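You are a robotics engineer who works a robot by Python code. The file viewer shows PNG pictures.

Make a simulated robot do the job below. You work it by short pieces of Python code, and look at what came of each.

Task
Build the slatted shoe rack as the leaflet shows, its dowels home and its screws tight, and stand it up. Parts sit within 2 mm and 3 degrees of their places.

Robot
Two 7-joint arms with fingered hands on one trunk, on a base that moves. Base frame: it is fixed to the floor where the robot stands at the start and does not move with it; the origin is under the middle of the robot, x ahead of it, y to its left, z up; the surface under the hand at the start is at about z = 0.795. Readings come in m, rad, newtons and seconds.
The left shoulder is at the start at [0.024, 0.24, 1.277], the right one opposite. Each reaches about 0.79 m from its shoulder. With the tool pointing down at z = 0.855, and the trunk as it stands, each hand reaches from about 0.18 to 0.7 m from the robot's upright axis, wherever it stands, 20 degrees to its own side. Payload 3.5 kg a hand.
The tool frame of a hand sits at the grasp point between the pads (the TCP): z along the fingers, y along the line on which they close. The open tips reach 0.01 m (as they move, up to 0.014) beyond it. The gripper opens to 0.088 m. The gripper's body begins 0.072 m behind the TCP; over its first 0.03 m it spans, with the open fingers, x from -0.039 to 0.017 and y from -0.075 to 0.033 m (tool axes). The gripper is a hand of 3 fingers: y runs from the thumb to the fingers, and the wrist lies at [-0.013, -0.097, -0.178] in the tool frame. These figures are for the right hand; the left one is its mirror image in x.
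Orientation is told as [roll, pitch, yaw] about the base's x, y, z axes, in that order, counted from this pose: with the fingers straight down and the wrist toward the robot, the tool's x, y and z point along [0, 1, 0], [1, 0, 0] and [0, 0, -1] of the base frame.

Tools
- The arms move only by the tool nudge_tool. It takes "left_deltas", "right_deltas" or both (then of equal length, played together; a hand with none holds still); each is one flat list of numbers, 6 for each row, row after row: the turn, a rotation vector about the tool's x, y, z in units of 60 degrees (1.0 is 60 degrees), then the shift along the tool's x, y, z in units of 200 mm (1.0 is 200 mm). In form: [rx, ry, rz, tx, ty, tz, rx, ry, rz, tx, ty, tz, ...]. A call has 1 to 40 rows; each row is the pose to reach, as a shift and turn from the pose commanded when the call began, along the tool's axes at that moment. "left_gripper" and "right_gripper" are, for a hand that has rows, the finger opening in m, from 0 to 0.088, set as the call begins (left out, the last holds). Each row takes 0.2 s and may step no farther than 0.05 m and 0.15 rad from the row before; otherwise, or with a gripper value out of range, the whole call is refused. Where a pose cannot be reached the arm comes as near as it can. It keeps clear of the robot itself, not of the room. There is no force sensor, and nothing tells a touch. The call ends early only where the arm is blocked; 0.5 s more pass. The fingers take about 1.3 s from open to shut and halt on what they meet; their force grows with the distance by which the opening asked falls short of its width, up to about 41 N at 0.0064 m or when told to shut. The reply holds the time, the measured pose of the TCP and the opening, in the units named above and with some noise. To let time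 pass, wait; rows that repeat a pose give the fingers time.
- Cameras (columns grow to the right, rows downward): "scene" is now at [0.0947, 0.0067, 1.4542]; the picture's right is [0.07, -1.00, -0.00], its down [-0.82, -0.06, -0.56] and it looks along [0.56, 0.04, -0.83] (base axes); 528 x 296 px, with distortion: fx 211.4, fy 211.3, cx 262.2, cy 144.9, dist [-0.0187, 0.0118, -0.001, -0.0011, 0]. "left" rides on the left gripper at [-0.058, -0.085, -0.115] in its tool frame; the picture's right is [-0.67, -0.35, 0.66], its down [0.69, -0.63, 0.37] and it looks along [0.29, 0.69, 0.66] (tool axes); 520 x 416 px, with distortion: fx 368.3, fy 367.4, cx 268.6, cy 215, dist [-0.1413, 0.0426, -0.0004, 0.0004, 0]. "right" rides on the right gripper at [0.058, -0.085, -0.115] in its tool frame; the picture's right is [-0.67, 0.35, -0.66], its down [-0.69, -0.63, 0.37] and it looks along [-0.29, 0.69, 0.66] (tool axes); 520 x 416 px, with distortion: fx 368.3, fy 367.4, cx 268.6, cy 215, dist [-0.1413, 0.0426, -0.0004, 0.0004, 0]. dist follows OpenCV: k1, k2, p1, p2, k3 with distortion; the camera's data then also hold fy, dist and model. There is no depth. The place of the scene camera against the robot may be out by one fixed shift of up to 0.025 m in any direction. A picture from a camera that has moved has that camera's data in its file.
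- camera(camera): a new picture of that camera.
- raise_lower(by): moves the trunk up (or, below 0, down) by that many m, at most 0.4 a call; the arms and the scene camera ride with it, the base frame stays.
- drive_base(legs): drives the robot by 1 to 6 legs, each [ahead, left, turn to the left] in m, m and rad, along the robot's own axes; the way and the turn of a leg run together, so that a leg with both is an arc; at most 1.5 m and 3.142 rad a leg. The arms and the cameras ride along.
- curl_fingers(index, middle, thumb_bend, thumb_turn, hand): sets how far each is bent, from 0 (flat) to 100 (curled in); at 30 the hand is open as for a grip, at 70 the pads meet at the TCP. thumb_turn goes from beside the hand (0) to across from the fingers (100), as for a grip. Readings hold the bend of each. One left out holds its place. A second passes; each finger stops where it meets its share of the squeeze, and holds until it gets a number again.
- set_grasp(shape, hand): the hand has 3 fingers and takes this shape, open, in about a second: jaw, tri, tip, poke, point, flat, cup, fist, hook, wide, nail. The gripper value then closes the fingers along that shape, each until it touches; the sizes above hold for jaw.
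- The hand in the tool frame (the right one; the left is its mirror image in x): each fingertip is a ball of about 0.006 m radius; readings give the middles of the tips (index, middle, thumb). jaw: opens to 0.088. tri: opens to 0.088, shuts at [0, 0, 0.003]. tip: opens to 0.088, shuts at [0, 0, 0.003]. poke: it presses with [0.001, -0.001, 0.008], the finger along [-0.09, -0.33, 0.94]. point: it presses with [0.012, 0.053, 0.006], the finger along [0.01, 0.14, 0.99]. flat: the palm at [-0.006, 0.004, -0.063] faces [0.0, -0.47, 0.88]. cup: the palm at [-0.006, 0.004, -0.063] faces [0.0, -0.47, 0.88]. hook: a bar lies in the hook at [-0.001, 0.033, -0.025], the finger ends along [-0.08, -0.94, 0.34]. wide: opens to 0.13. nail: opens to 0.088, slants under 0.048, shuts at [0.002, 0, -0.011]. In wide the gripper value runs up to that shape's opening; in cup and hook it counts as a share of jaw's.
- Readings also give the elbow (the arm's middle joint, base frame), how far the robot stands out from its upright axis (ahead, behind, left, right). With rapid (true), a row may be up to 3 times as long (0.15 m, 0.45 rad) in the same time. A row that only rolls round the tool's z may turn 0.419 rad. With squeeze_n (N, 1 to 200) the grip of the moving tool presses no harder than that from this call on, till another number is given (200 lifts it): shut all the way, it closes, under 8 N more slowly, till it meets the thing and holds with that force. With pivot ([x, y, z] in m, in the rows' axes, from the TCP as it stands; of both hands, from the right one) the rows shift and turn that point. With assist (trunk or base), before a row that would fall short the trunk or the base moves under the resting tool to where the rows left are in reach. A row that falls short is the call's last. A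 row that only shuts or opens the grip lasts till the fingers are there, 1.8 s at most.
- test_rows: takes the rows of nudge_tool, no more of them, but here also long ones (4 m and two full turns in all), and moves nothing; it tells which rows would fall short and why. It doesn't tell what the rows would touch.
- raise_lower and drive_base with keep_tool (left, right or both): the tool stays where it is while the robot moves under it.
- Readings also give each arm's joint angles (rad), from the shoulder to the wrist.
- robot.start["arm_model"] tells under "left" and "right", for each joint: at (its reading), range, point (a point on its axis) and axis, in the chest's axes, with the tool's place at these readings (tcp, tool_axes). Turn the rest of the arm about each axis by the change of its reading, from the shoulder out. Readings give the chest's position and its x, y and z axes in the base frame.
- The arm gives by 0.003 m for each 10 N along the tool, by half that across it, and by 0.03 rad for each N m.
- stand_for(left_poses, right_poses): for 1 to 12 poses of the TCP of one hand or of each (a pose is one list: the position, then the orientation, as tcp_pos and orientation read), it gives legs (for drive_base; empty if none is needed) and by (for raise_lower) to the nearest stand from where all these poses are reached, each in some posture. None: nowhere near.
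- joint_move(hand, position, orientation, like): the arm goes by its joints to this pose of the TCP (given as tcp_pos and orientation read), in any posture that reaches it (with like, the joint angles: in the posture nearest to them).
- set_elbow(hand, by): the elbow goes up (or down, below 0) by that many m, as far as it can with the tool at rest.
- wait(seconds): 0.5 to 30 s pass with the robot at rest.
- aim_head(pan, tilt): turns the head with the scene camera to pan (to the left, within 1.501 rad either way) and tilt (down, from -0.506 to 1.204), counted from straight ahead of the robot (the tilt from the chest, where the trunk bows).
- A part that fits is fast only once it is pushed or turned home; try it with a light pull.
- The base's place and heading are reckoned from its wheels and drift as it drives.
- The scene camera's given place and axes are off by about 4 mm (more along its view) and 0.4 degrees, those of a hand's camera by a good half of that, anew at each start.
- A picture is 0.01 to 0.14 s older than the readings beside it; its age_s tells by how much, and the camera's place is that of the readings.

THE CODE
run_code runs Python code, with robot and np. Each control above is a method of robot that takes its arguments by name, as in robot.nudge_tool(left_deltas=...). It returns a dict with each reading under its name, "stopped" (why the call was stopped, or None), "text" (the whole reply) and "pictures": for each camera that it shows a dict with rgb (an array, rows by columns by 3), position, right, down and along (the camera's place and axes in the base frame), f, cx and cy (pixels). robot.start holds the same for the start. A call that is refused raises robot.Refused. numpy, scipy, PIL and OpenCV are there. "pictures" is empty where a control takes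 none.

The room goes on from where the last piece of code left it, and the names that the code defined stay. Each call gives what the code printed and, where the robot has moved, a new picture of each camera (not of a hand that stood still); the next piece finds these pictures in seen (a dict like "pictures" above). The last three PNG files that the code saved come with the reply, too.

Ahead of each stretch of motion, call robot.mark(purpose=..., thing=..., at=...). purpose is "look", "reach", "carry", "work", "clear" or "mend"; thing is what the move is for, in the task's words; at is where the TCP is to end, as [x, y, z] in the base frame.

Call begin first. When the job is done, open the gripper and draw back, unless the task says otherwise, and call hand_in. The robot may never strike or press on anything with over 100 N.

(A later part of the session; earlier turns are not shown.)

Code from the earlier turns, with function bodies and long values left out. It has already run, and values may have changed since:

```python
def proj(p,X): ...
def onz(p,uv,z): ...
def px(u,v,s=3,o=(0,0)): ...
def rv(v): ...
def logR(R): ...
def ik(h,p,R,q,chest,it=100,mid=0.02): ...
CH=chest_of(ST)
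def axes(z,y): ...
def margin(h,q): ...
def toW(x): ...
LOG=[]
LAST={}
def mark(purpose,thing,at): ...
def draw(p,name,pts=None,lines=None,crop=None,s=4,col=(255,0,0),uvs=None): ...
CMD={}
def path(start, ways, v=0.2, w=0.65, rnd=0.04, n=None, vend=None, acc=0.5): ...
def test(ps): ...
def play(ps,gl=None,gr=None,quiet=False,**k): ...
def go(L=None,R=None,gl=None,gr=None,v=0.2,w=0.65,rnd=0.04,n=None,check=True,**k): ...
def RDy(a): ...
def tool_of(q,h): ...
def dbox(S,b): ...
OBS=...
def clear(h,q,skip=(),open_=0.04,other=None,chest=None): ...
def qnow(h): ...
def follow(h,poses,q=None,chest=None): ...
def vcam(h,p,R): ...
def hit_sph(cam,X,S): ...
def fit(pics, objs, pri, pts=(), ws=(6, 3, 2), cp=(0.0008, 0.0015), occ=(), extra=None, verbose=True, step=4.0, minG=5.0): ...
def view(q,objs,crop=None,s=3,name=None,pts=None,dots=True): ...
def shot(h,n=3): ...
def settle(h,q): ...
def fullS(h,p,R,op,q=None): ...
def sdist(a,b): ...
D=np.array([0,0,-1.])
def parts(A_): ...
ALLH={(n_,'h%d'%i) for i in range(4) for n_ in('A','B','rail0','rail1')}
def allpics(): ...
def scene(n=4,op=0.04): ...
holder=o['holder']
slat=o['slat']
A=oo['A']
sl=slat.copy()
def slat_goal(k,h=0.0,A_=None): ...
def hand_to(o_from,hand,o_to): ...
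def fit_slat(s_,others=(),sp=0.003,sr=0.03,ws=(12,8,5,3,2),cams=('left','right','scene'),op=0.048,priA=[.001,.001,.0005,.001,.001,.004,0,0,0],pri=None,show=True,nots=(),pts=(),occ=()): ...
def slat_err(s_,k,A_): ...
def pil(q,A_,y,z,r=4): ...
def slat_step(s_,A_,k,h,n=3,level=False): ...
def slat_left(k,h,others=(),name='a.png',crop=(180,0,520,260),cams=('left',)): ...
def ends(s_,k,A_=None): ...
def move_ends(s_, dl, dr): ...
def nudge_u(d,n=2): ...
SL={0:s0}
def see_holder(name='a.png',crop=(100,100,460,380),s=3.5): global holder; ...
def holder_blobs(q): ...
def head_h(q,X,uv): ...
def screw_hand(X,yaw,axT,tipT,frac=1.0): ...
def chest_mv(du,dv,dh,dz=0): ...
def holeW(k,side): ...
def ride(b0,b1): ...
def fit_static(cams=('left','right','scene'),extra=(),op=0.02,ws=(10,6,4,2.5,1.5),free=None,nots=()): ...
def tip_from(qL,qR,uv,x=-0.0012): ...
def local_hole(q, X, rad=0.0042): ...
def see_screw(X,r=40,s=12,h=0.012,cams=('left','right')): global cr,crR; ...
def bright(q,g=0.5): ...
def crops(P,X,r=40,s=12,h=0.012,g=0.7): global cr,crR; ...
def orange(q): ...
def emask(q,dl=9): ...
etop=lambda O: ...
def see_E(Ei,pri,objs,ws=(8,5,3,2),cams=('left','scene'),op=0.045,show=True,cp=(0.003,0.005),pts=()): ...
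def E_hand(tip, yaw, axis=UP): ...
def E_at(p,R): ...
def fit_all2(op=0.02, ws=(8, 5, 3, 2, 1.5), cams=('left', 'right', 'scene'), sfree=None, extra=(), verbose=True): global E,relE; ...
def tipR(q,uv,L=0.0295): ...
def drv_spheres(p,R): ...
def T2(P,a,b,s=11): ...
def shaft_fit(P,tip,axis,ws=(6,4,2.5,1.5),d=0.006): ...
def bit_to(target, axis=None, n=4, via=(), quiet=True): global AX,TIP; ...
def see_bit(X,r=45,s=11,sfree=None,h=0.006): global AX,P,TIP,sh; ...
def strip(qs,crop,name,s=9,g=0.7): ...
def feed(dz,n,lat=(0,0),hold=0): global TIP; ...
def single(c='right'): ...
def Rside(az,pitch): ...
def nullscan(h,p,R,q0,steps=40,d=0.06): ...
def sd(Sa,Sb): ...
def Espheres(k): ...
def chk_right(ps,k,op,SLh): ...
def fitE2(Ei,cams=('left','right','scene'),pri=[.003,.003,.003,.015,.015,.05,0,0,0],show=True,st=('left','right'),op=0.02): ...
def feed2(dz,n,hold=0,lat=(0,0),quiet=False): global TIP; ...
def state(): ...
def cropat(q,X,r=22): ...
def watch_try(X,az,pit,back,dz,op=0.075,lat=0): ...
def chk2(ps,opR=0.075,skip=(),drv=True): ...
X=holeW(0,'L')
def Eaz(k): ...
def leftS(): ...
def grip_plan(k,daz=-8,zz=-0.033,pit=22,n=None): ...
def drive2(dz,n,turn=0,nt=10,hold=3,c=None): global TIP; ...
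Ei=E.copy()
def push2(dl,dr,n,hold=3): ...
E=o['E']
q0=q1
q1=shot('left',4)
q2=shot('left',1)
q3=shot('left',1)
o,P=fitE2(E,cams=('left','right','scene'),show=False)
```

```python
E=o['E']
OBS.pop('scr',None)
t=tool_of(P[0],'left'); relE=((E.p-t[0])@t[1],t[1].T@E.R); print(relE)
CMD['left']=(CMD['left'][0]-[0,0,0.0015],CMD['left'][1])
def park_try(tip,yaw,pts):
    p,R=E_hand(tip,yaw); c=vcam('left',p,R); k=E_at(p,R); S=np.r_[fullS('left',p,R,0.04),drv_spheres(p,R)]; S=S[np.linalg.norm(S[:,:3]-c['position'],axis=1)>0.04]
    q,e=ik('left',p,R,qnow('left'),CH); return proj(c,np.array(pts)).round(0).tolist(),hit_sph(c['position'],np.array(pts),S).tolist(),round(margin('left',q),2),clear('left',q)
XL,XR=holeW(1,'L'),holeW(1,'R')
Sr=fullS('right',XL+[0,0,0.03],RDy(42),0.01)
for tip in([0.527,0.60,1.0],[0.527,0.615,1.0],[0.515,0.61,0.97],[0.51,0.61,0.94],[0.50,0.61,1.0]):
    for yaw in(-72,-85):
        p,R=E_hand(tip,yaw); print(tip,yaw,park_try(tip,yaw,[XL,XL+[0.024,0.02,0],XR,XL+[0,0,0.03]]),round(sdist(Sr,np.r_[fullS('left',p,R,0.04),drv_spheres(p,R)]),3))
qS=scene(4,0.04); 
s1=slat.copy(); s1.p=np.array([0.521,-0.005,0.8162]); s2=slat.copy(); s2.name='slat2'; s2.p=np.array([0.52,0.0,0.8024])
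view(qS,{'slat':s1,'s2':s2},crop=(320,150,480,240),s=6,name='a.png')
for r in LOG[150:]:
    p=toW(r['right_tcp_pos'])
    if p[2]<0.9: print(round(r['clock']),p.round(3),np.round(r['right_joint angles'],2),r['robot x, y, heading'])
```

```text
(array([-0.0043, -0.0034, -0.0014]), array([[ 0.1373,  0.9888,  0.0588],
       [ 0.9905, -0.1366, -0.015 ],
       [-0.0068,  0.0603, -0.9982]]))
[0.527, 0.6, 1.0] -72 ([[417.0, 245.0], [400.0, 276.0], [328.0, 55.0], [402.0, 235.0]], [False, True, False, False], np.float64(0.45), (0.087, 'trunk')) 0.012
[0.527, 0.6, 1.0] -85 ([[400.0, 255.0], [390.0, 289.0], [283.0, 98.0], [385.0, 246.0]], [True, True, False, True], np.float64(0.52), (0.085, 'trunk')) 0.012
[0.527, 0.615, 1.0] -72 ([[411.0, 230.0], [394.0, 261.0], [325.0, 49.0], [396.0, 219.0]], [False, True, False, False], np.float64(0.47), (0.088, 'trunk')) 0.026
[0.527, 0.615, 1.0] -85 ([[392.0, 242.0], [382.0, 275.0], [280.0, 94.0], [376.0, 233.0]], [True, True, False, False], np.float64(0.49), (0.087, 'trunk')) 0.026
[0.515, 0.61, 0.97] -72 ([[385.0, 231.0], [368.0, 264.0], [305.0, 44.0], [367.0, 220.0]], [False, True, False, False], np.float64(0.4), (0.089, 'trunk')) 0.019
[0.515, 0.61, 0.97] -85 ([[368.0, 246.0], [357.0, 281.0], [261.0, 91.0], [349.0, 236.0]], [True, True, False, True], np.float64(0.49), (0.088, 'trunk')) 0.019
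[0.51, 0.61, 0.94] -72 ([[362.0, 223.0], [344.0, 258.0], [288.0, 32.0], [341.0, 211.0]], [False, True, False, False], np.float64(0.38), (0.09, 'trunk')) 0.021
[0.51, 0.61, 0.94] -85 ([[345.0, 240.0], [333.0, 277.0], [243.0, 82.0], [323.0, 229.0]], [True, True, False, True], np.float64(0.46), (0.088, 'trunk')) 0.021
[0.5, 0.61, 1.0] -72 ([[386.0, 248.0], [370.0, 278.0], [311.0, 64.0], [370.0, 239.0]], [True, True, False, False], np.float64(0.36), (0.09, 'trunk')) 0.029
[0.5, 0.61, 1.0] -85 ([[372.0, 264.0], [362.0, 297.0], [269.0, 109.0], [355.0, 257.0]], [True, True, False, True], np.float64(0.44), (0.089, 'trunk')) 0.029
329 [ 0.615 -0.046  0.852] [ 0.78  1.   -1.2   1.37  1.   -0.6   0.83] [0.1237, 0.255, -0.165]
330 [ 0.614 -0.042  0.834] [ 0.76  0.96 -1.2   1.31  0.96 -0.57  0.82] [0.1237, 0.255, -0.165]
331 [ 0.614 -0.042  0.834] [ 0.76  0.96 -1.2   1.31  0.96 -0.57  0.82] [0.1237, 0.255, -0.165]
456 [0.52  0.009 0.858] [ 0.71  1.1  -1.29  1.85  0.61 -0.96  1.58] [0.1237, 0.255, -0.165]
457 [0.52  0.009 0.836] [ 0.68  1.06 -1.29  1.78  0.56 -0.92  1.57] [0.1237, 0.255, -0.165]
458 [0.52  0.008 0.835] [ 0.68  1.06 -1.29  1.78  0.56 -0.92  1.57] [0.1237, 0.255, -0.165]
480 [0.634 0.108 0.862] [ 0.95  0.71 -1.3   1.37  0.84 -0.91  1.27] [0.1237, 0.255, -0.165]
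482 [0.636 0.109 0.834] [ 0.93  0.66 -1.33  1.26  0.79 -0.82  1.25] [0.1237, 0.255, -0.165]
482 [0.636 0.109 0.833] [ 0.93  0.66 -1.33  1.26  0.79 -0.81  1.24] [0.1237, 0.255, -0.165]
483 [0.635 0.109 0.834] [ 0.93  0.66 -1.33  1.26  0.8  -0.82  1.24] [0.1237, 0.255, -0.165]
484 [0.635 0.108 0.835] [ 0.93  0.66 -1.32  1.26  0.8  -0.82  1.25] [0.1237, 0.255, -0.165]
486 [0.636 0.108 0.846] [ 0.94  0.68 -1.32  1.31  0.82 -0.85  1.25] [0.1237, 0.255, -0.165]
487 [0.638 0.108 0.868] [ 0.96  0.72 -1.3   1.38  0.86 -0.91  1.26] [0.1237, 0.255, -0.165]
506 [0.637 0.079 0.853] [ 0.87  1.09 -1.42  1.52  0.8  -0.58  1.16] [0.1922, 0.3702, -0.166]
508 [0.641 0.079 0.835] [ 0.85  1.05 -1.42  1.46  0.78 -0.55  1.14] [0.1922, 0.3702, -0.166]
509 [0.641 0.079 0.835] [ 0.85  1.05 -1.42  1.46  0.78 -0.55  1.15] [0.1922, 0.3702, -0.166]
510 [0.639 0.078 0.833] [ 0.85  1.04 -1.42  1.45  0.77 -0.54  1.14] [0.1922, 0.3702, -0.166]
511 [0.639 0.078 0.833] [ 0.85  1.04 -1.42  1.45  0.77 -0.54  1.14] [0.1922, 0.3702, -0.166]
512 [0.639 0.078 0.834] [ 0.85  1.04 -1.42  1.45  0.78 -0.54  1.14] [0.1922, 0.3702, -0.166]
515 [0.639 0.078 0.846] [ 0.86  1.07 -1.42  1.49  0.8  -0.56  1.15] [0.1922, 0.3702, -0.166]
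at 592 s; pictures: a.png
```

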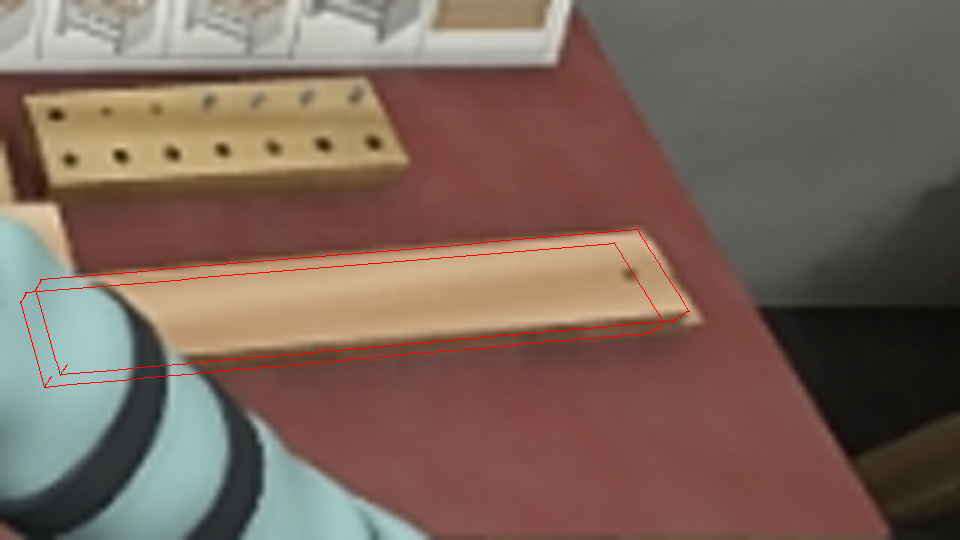

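```python
slat=s1.copy(); slat.p=np.array([0.5195,-0.007,0.8162]); Rsl=axes(D,slat.R[:,0])
upL=(CMD['left'][0]+[0,0,0.011],CMD['left'][1]); upR=(CMD['right'][0]+[0,0,0.004],CMD['right'][1]); Rc=upR[1]
parkL=E_hand([0.527,0.618,1.005],-68)
def slerp(Ra,Rb,t): return rv(t*logR(Rb@Ra.T))@Ra
hovS=(slat.p+0.002*slat.R[:,0]+[0,0,0.04],Rsl)
psT={'right':path(upR,[(upR[0]-0.06*Rc[:,2]-[0,0,0.02],Rc),(np.array([0.50,0.17,1.05]),slerp(Rc,Rsl,0.55)),(hovS[0]+[0,0.02,0.07],Rsl),hovS],v=0.24,rnd=0.06),}
N=len(psT['right']); pl=path(upL,[(upL[0]+[0,0.002,0.03],upL[1]),parkL],n=9,rnd=0.02)
psT['left']=[upL]*3+pl+[parkL]*(N-12)
sv=dict(CMD); CMD['left']=upL; CMD['right']=upR; chk2(psT); CMD.update(sv)
```

```text
[(13, 9, 61, 'trunk', 2, 's0'), (25, 21, 66, 'trunk', 2, 's0'), (53, 52, 75, 'trunk', 2, 's0'), (94, 90, 84, 'trunk', 6, 's0'), (144, 134, 92, 'trunk', 17, 's0'), (196, 186, 86, 's0', 30, 's0'), (255, 249, 77, 's0', 32, 's0'), (318, 315, 68, 's0', 40, 's0'), (378, 378, 65, 's0', 58, 's0'), (418, 433, 80, 's0', 73, 's0'), (449, 463, 108, 's0', 83, 's0'), (476, 485, 110, 'trunk', 86, 's0'), (480, 505, 88, 'holder', 86, 's0'), (479, 523, 54, 'holder', 86, 's0'), (478, 536, 34, 'holder', 86, 's0'), (477, 540, 26, 'slats', 86, 's0')]
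right 0.0002 [ 0.05  1.17 -0.54  1.8   0.84 -0.74  0.81] [0.05 0.16 0.06 0.11 0.12 0.07 0.12]
left 0.0002 [ 0.79  1.27 -0.39  2.07  2.19 -1.56  0.15] [0.05 0.04 0.04 0.07 0.05 0.01 0.1 ]
every row is in reach
at 592 s; pictures: scene
```

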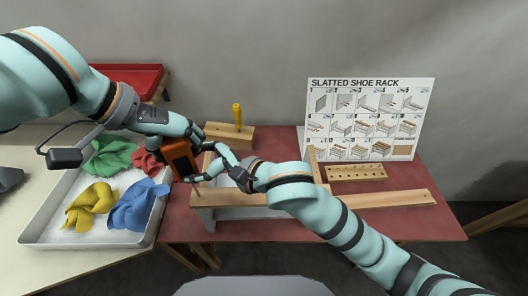

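```python
mark('clear','front left screw',upL[0])
r=play({'left':path(CMD['left'],[upL],n=3),'right':path(CMD['right'],[upR],n=3)},quiet=True); state()
mark('reach','middle slat',slat.p+[0.002,0,0.0054])
r=play({'left':[upL]+psT['left'],'right':[upR]+psT['right']},gr=0.07); state()
```

```text
["left joints allow a turn about the tool's z of: [1.396, -0.349]", "right joints allow a turn about the tool's z of: [0.698, -5.585]"]
left [0.4634 0.5224 1.1434] err [-1.1  2.1 -0.7] rot [-11.7  -2.2  -1.9] [[-5.1, 21.5, 2.4], [9.1, 20.9, 2.8], [-3.7, -27.1, 3.2]] [56.0, 56.0, 55.0, 98.0]
right [0.4633 0.5202 1.1054] err [3.3 1.5 2.2] rot [-5.   8.4  6.5] [[9.4, 22.2, 2.4], [-8.3, 24.2, 3.7], [1.8, -25.8, 3.1]] [55.0, 54.0, 55.0, 99.0]
t 592.8 None
left n 17 at [0.5342 0.6198 1.1711] err mm [ 1.9  3.3 -0.5] rot [-0.002 -0.002 -0.004] grip 0.0331 q [ 0.78  1.28 -0.38  2.07  2.2  -1.56  0.14]
right n 17 at [ 0.5208 -0.0041  0.8577] err mm [-0.7  2.7  1.5] rot [-0.001  0.007  0.004] grip 0.0719 q [ 0.03  1.18 -0.51  1.83  0.84 -0.76  0.83]
["left joints allow a turn about the tool's z of: [0.873, -1.92]", "right joints allow a turn about the tool's z of: [3.142, -0.349]"]
left [0.5342 0.6198 1.1711] err [ 1.9  3.3 -0.5] rot [-2.3 -2.2 -3.9] [[-3.4, 21.0, 4.0], [9.0, 20.0, 2.0], [-5.9, -27.4, 2.0]] [55.0, 57.0, 53.0, 97.0]
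right [ 0.5208 -0.0041  0.8577] err [-0.7  2.7  1.5] rot [-0.5  7.   3.8] [[5.5, 41.2, 2.7], [-8.5, 42.4, 3.3], [0.1, -41.7, 2.3]] [38.0, 38.0, 37.0, 98.0]
t 598.5 None
at 598 s; pictures: scene, right, left
```

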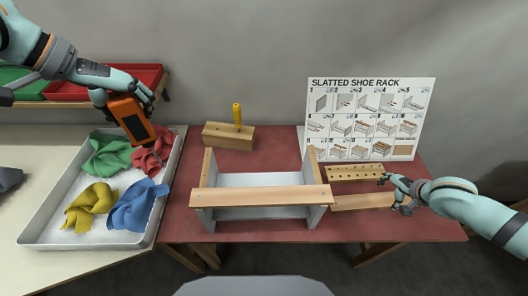

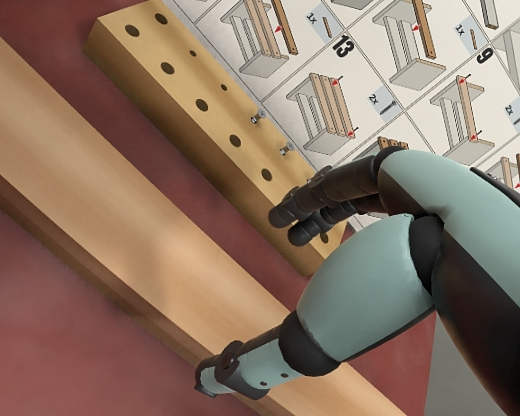

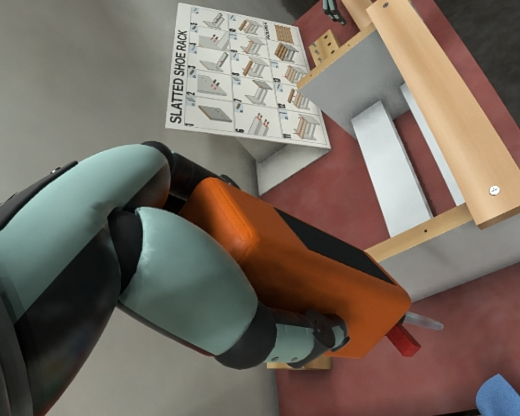

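```python
qR=shot('right',3); qR['cp']=(0.002,0.004); qR['not']=ALLH
qS=scene(4,0.07); qS['not']=ALLH
s2.p=np.array([0.5195,-0.002,0.8024]); slat.name='slat'
o,P=fit([qR,qS],[slat,holder]+list(parts(A).values())+list(SL.values()),{'slat':[.004,.006,.0005,0,0,.02,0,0,0]},ws=(12,8,5,3,2),minG=3,verbose=False,occ=[])
print(o['slat']); view(P[0],o,s=2,name='a.png'); view(P[1],o,crop=(300,140,480,240),s=6,name='b.png')
t=tool_of(P[0],'right'); print(t[0],CMD['right'][0],(logR(t[1]@CMD['right'][1].T)*1e3).round(1))
qL=shot('left',6); draw(qL,'c.png',crop=cropat(qL,holeW(0,'L'),24),s=14)
```

```text
slat p [0.5188 0.0135 0.8168] z-axis [0. 0. 1.] x-axis [0.9969 0.0782 0.    ] dim [ 48.1 340.4  13.8]
[ 0.5188 -0.0075  0.8582] [ 0.5215 -0.0069  0.8562] [-0.6  7.2  2.8]
at 598 s; pictures: a.png, b.png, c.png
```

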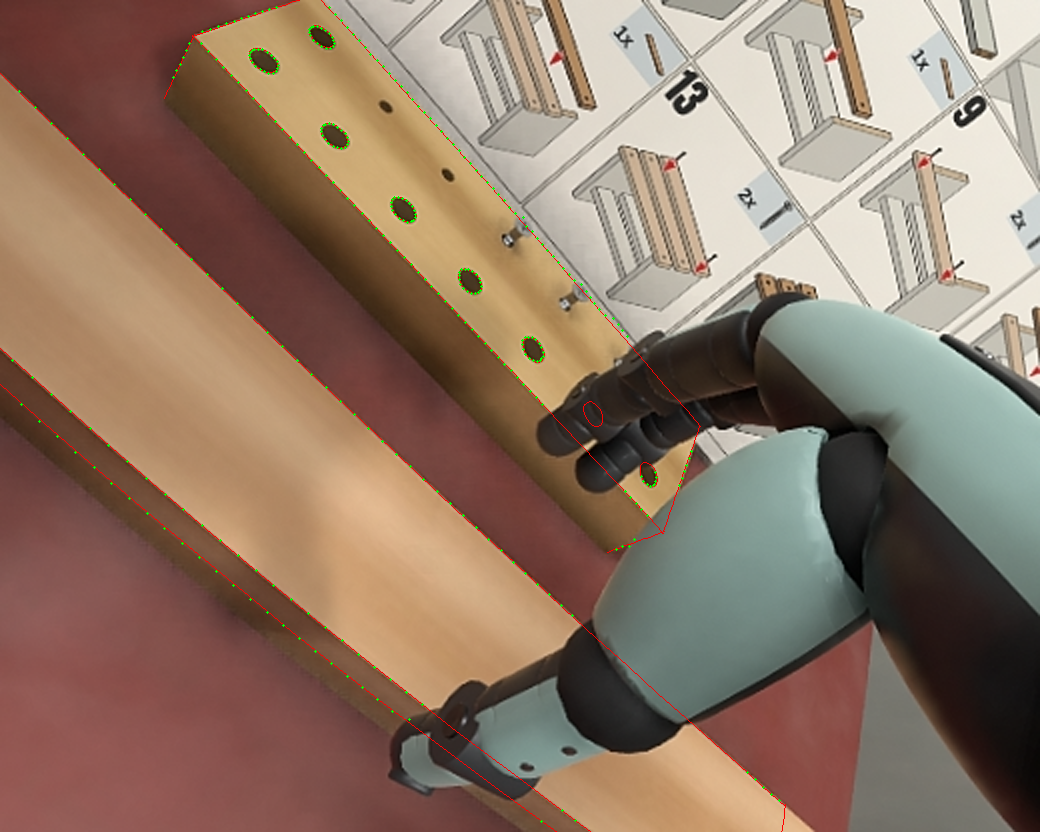

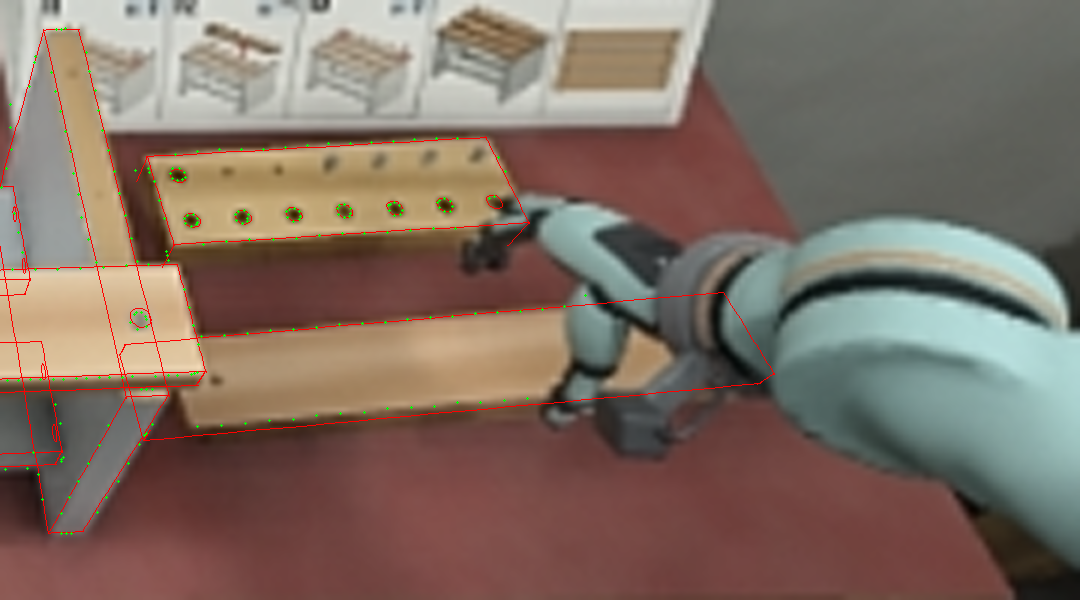

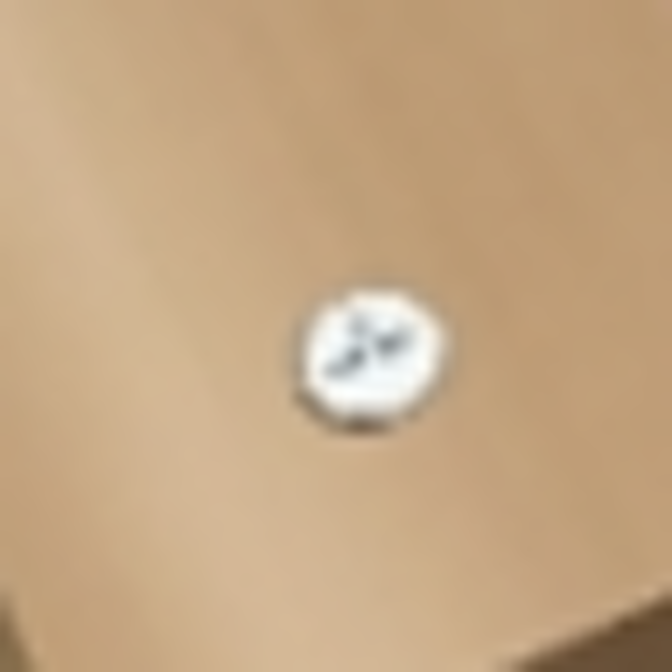

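```python
hl=onz(P[1],px(215,380,s=6,o=(300,140)),0.822); hr=onz(P[1],px(630,273,s=6,o=(320,150)),0.822); print(hl,hr,np.linalg.norm(hl-hr))
slat=o['slat']; ey=slat.R[:,1]; c_=(np.ravel(hl)+np.ravel(hr))/2
slat.p=slat.p+ey*((c_-slat.p)@ey); print(slat,(c_-slat.p)@slat.R[:,0]); settle('right',P[0])
print(sl, sl.name, sl.holes if hasattr(sl,'holes') else vars(sl).keys())
```

```text
[[0.5093 0.1408 0.822 ]] [[ 0.5322 -0.1574  0.822 ]] 0.29913755749943094
slat p [ 0.5206 -0.0083  0.8168] z-axis [0. 0. 1.] x-axis [0.9969 0.0782 0.    ] dim [ 48.1 340.4  13.8] 0.00022196498638052522
right true-cmd mm [-2.7 -0.6  2. ] mrad [-0.6  7.2  2.8]
s0 p [0.519  0.0075 0.8301] z-axis [0. 0. 1.] x-axis [0.9973 0.0738 0.    ] dim [ 48.1 340.4  13.8] s0 [([0, 0.149, 0], [0, 0, 1], 0.0042), ([0, -0.149, 0], [0, 0, 1], 0.0042)]
at 598 s; pictures: none, as the robot has not moved
```

```python
for r in LOG:
    if 457<r['clock']<480: print(round(r['clock'],1),r['right_grip_width'],(np.array(r['right_fingertips'])*1e3).round(1).tolist())
o,P=fit_static(cams=('left','scene'),op=0.07,free={'s0':[.002,.002,.0003,.001,.001,.01,0,0,0]}); slat_err(o['s0'],0,A)
Xp=holeW(1,'L')-[0,0,0.014]; c_=cropat(P[0],Xp,12); draw(P[0],'a.png',crop=c_,s=30,pts=[Xp]); print(c_)
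Rsl=axes(D,slat.R[:,0]); GSl=slat.p+0.002*slat.R[:,0]+[0,0,0.0069-0.0015]
mark('reach','middle slat',GSl)
r=go(R=[(GSl+[0,0,0.012],Rsl),(GSl,Rsl)],v=0.08,rnd=0.008)
qR=shot('right',3); qR['not']=ALLH
o2,P2=fit([qR],[slat,holder],{},ws=(8,5,3,2),minG=3,cp=(0.002,0.004),verbose=False); t=tool_of(P2[0],'right'); print((t[0]-GSl)*1e3,(logR(t[1]@Rsl.T)*1e3).round(1)); view(P2[0],o2,s=2,name='b.png')
```

```text
458.2 0.0419 [[5.0, 26.2, 2.9], [-8.3, 26.7, 3.3], [-1.0, -29.8, 3.3]]
462.6 0.0415 [[4.1, 24.9, 4.1], [-9.3, 24.9, 3.5], [0.0, -30.6, 4.2]]
463.6 0.042 [[4.2, 25.4, 2.7], [-9.3, 24.9, 3.5], [0.0, -30.6, 4.2]]
464.6 0.0421 [[5.5, 25.4, 3.1], [-9.3, 24.9, 3.5], [0.0, -30.6, 4.2]]
466.1 0.0418 [[5.5, 24.7, 4.1], [-9.3, 24.9, 3.5], [0.0, -30.6, 4.2]]
467.8 0.0413 [[4.3, 23.8, 2.7], [-9.7, 25.3, 1.8], [0.0, -30.6, 4.2]]
469.0 0.0418 [[5.3, 24.5, 2.8], [-8.7, 24.9, 3.1], [0.0, -30.6, 4.2]]
470.2 0.0419 [[4.9, 23.7, 3.1], [-8.4, 24.7, 2.1], [0.0, -30.6, 4.2]]
471.8 0.042 [[5.1, 25.2, 2.8], [-8.4, 24.7, 2.1], [-0.1, -30.2, 2.6]]
473.1 0.0591 [[4.8, 35.1, 3.5], [-8.2, 33.6, 4.5], [-0.2, -35.7, 3.7]]
475.0 0.0641 [[4.6, 36.5, 2.5], [-9.3, 36.9, 3.5], [-0.4, -37.4, 2.4]]
476.4 0.0641 [[4.6, 36.5, 2.5], [-9.3, 36.9, 3.5], [-0.4, -37.4, 2.4]]
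477.0 0.0644 [[4.6, 36.5, 2.5], [-9.3, 36.9, 3.5], [-0.4, -37.4, 2.4]]
left true-cmd mm [-0.2  0.5 -1.2] mrad [-6.2 -7.  -6.1]
left hole [0.13 0.58 0.17] right hole [-0.25  0.57  0.14] rot [ 0.2 -1.6 -1.3]
(412, 218, 436, 242)
right n 5 at [ 0.5247 -0.0037  0.8222] err mm [ 2.1  4.5 -0. ] rot [-0.001  0.007 -0.001] grip 0.0719 q [ 0.06  1.09 -0.56  1.71  0.79 -0.7   0.76]
["right joints allow a turn about the tool's z of: [2.967, -0.175]"]
[0.8062 0.1017 0.3691] [-3.4 12.8 -3.6]
at 600 s; pictures: scene, right, a.png, b.png
```

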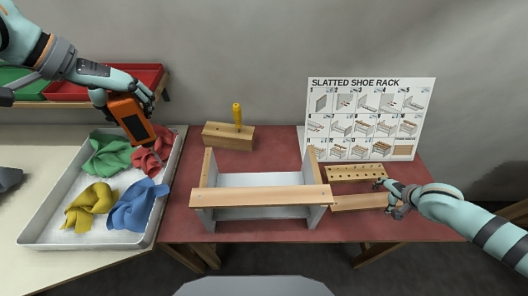

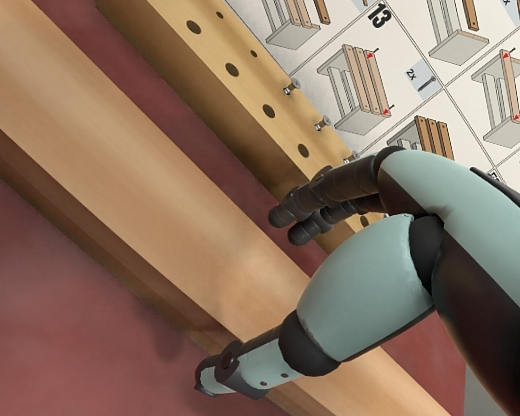

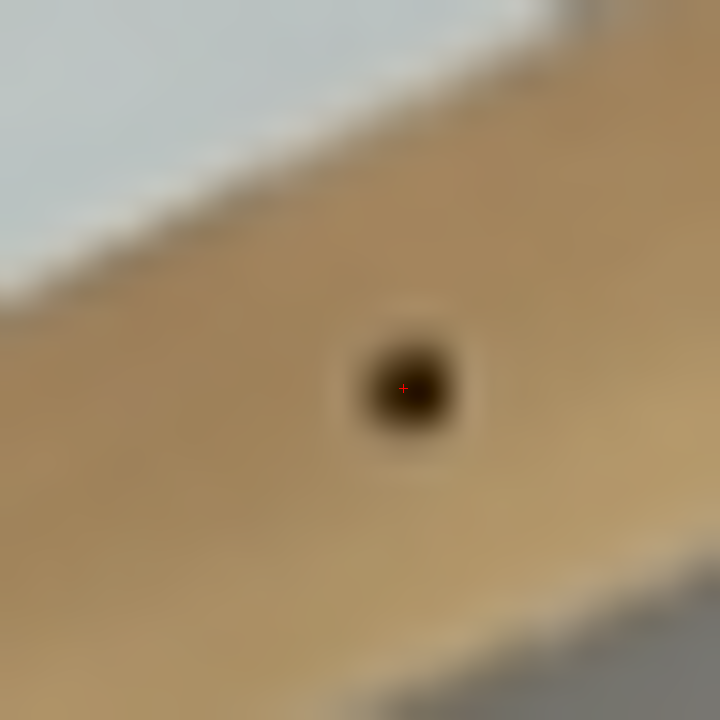

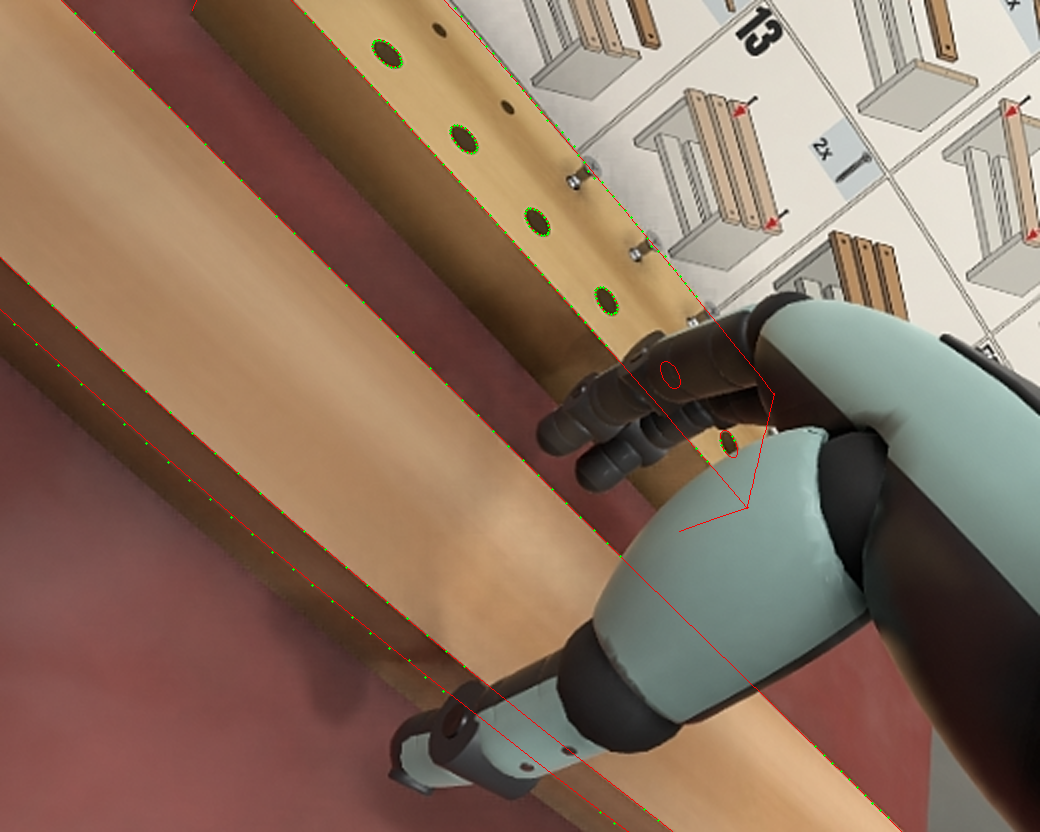

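```python
CMD['right']=(t[0],CMD['right'][1])
r=play({'right':[CMD['right']]},gr=0.04,squeeze_n=14); print(LAST['right_fingertips'])
sl.name='s1'
HS=hand_to(slat,CMD['right'],slat_goal(1,0.007)); p0,R0=CMD['right']
psC={'right':path(CMD['right'],[(p0+[0,0,0.03],R0),(np.array([p0[0]+0.003,p0[1]+0.004,1.025]),R0),(HS[0]+[0,-0.02,0.035],HS[1]),HS],v=0.2,rnd=0.035)}
Q,Er=follow('right',psC['right']); rel=((slat.p-p0)@R0,R0.T@slat.R); out=[]
for (p,R),q in zip(psC['right'],Q):
    c=p+R@rel[0]; Rk=R@rel[1]; S=np.array([np.r_[c+Rk@[x,y,0],0.007] for x in(-0.017,0.017) for y in np.linspace(-0.163,0.163,30)])
    out.append((min((int(dbox(S,b).min()*1e3),k) for k,b in OBS.items() if k!='slats'),int(sdist(np.r_[S,fullS('right',p,R,0.045,q)],np.r_[leftS(),drv_spheres(*CMD['left'])])*1e3)))
print(out,Q[-1].round(2),test(psC).split('\n')[0])
```

```text
right n 1 at [ 0.5252 -0.0037  0.8219] err mm [ 1.8  4.3 -0.7] rot [-0.001  0.007 -0.001] grip 0.0408 q [ 0.06  1.09 -0.56  1.7   0.79 -0.7   0.76]
["right joints allow a turn about the tool's z of: [2.967, -0.175]"]
[[0.005, 0.0256, 0.003], [-0.0079, 0.026, 0.0043], [0.0001, -0.0292, 0.0029]]
[((22, 'table'), 476), ((45, 'table'), 477), ((54, 'B'), 468), ((53, 'B'), 454), ((43, 's0'), 440), ((44, 's0'), 427), ((39, 's0'), 403), ((32, 's0'), 366), ((32, 's0'), 328), ((32, 's0'), 291), ((33, 's0'), 253), ((33, 's0'), 217), ((34, 's0'), 181), ((34, 's0'), 146), ((35, 's0'), 114), ((29, 's0'), 85), ((13, 'A'), 77), ((6, 'A'), 75)] [ 0.85  0.43 -1.06  2.02  1.06 -2.16  2.08] every row is in reach
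at 601 s; pictures: scene, right
```

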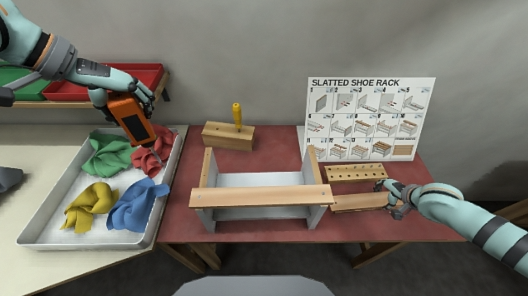

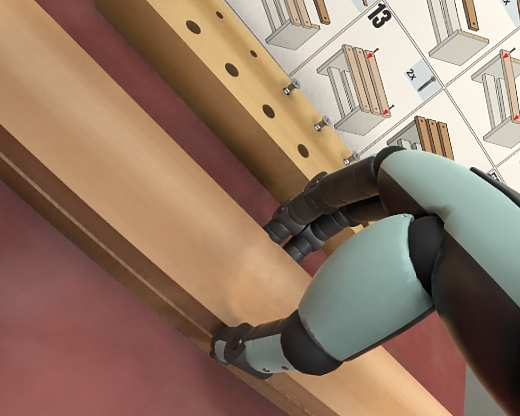

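```python
HS=hand_to(slat,CMD['right'],slat_goal(1,0.009))
psC={'right':path(CMD['right'],[(p0+[0,0,0.03],R0),(np.array([p0[0]+0.003,p0[1]+0.004,1.025]),R0),(HS[0]+[0,-0.02,0.033],HS[1]),HS],v=0.2,rnd=0.035)}
mark('carry','middle slat',HS[0]-[0,0,0.009])
r=play(psC); print(LAST['right_fingertips'])
o,P=fit_slat(slat_goal(1,0.009),others=list(SL.values()),sp=0.003,sr=0.03,priA=[0]*9)
slat_err(o['s1'],1,A)
```

```text
right n 18 at [0.5342 0.3784 0.9855] err mm [ 0.2  2.1 -1.3] rot [0.002 0.008 0.002] grip 0.042 q [ 0.84  0.43 -1.04  2.01  1.06 -2.15  2.06]
["right joints allow a turn about the tool's z of: [0.349, -5.585]"]
[[0.0048, 0.0259, 0.004], [-0.0097, 0.026, 0.0029], [-0.0002, -0.0298, 0.003]]
A moved [0. 0. 0.] [0. 0. 0.] {'left': array([ 1. , -0.6, -1. ]), 'right': array([ 0.2, -0.3, -0.4]), 'scene': array([-1. , -2.1, -1.2])}
left hole [ 3.13 -2.37  3.86] right hole [ 6.05 -2.25  0.24] rot [ 14.2 -60.8   9.4]
at 606 s; pictures: scene, right, a.png, b.png, c.png
```

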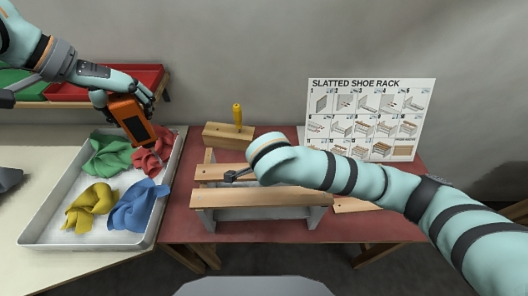

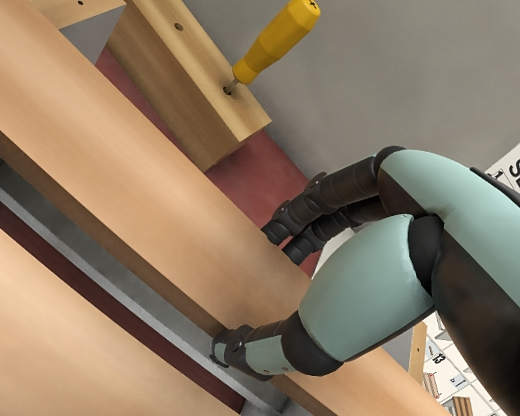

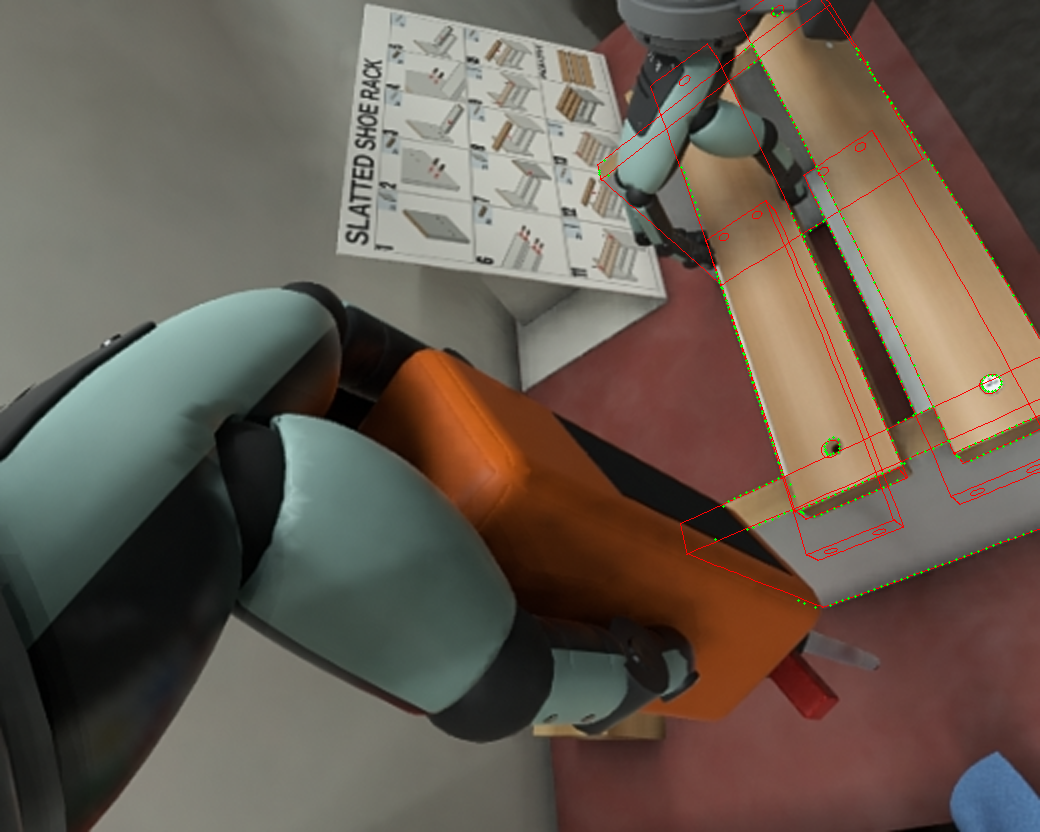

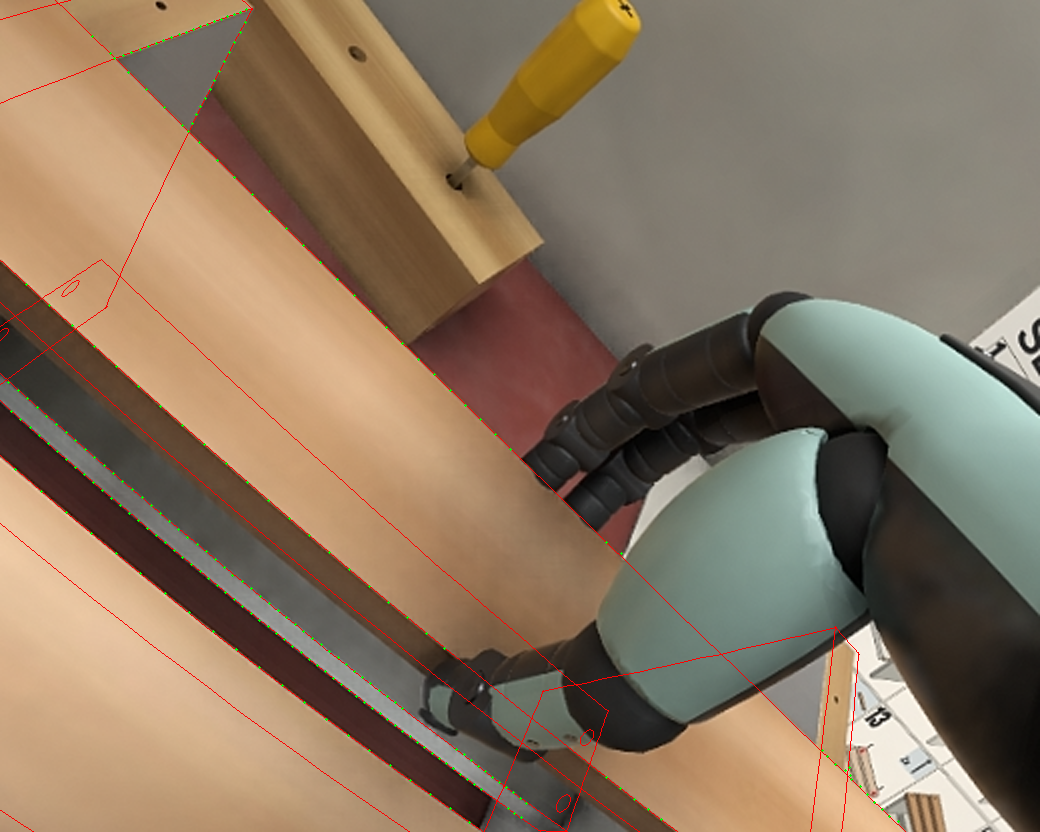

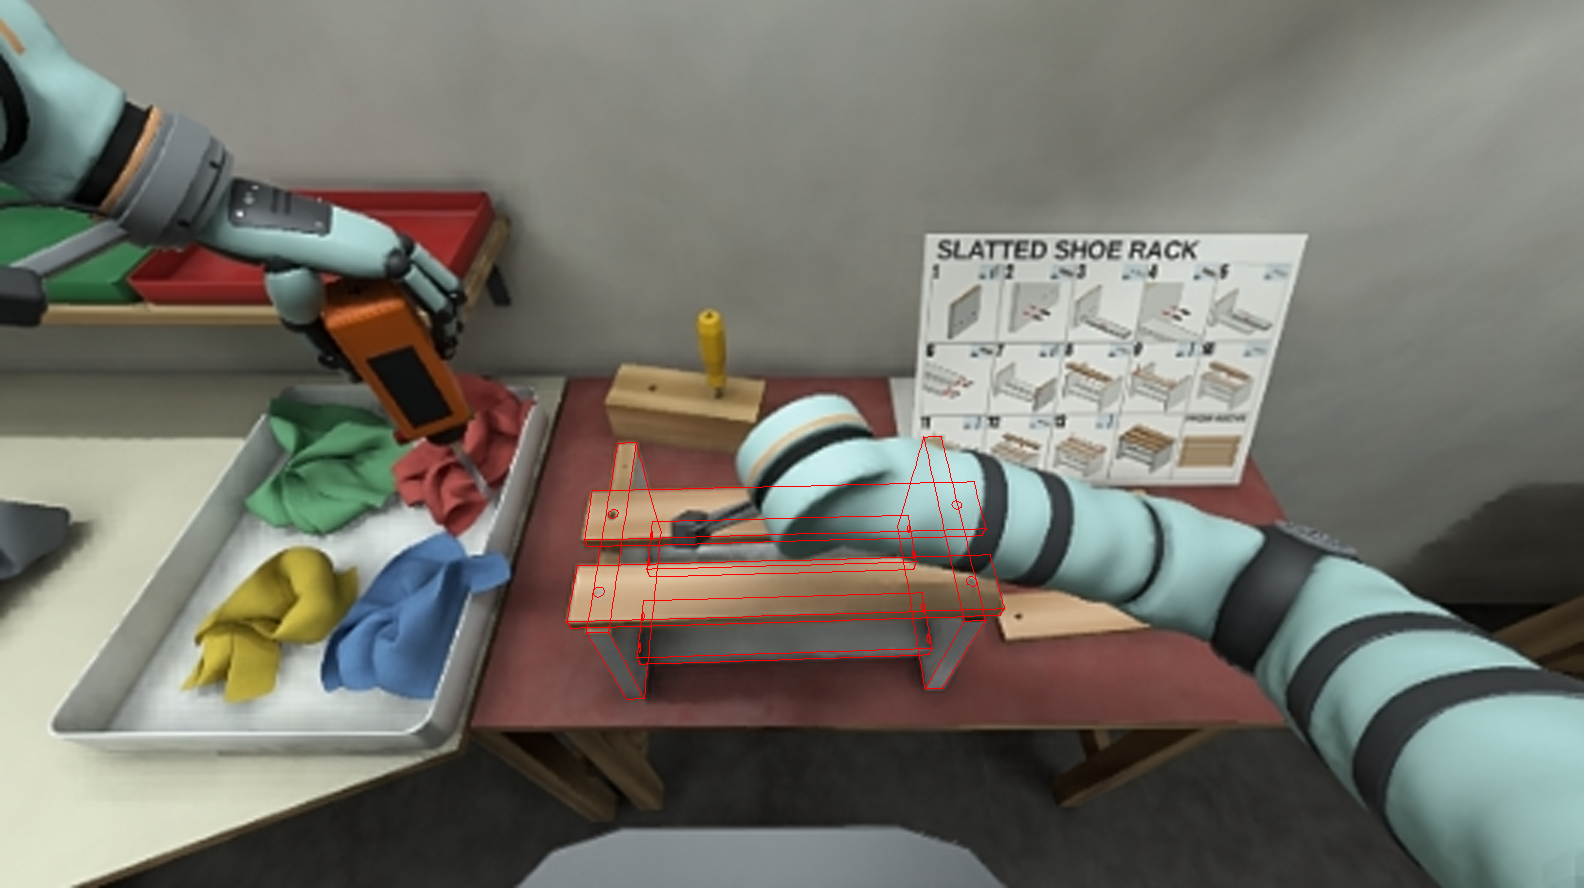

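```python
tR=tool_of(P[1],'right'); print(tR[0],CMD['right'][0])
s_=slat_goal(1,0.009); s_.p=tR[0]+tR[1]@(rel[0]+[0,-0.0005,0]); slat_err(s_,1,A)
o,P=fit_slat(s_,others=list(SL.values()),pri=[.002,.003,.0007,.02,.02,.02,0,0,0],priA=[0]*9,ws=(5,3,2,1.5),show=False)
slat_err(o['s1'],1,A); view(P[0],o,crop=(330,120,520,290),s=6,name='a.png'); view(P[1],o,s=2,name='b.png')
```

```text
[0.5344 0.3762 0.9853] [0.534  0.3763 0.9868]
left hole [-0.14 -0.08  7.44] right hole [-0.14 -0.08  7.44] rot [0. 0. 0.]
A moved [0. 0. 0.] [0. 0. 0.] {'left': array([ 0.7, -1. , -1.6]), 'right': array([0. , 0.7, 0.6]), 'scene': array([-0.2, -2.2, -0.8])}
left hole [ 3.03 -2.43  3.97] right hole [ 4.12 -2.4   4.62] rot [ -0.5 -55.7   3.6]
at 606 s; pictures: a.png, b.png
```

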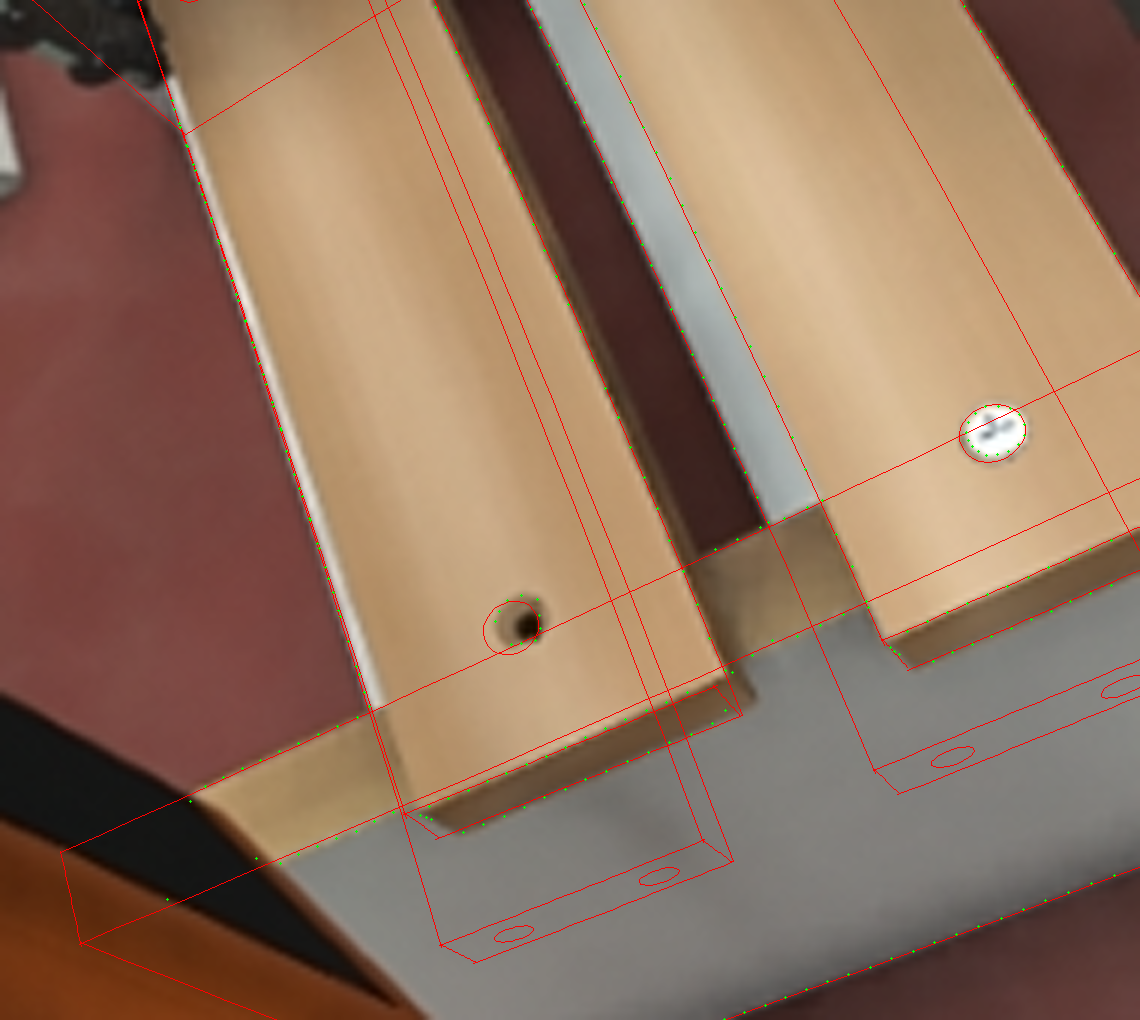

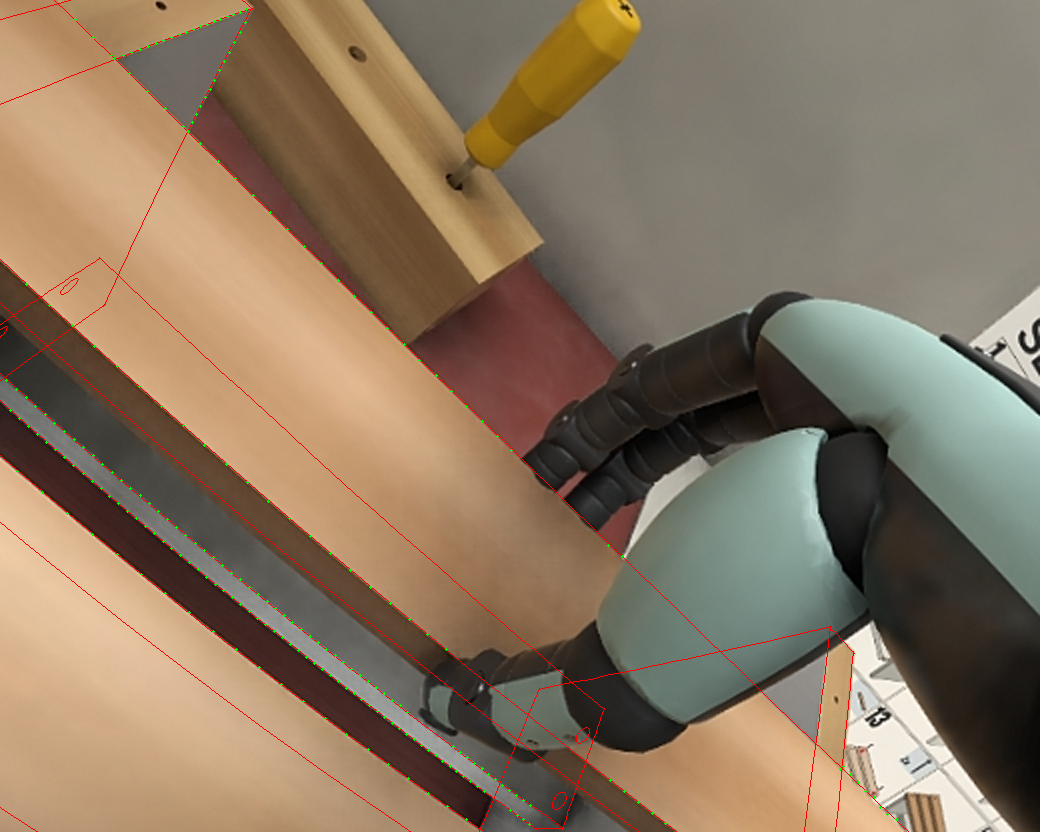

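```python
def fit_slat2(k,s_,pts=(),ws=(2.5,2,1.5),pri=[.002,.003,.001,.02,.01,.02,0,0,0],cams=('left','right','scene'),P0=None,far=True,crop=(330,120,520,290),op=0.048):
    qs=[]
    for i,c in enumerate(cams):
        q=scene(4,op) if c=='scene' else shot(c,4)
        if c!='scene': q['cp']=(0.003,0.005)
        q['not']=ALLH
        if c=='left': q=emask(q)
        qs.append(q)
    fixed=list(parts(A).values())+[v for kk,v in SL.items() if kk!=k]
    # cameras first, on the fixed parts
    _,P=fit(qs,fixed,{},ws=(6,4,2.5,1.5),minG=3,verbose=False,occ=[s_,E_at(*CMD['left'])])
    for q,p_ in zip(qs,P):
        for a in('position','right','down','along'): q[a]=p_[a]
        if q['cam']=='left' and far:
            old=q['mask']; q['mask']=(lambda o,tag,X,uv,old=old:old(o,tag,X,uv)|((o.name==s_.name)&(((X-o.p)@o.R)[:,0]>0.0235)&(((X-o.p)@o.R)[:,1]<0.14)))
    o,P=fit(qs,fixed+[s_],{s_.name:pri},ws=ws,minG=3,verbose=False,pts=pts,occ=[E_at(*CMD['left'])])
    slat_err(o[s_.name],k,A); view(P[0],o,crop=crop,s=6,name='a.png')
    if len(P)>1: view(P[1],o,s=2,name='b.png')
    return o,P
o,P=fit_slat2(1,s_)
```

```text
left hole [-0.2  -0.89  7.81] right hole [ 1.44 -0.83  6.05] rot [5.9 0.9 5.5]
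at 606 s; pictures: a.png, b.png
```

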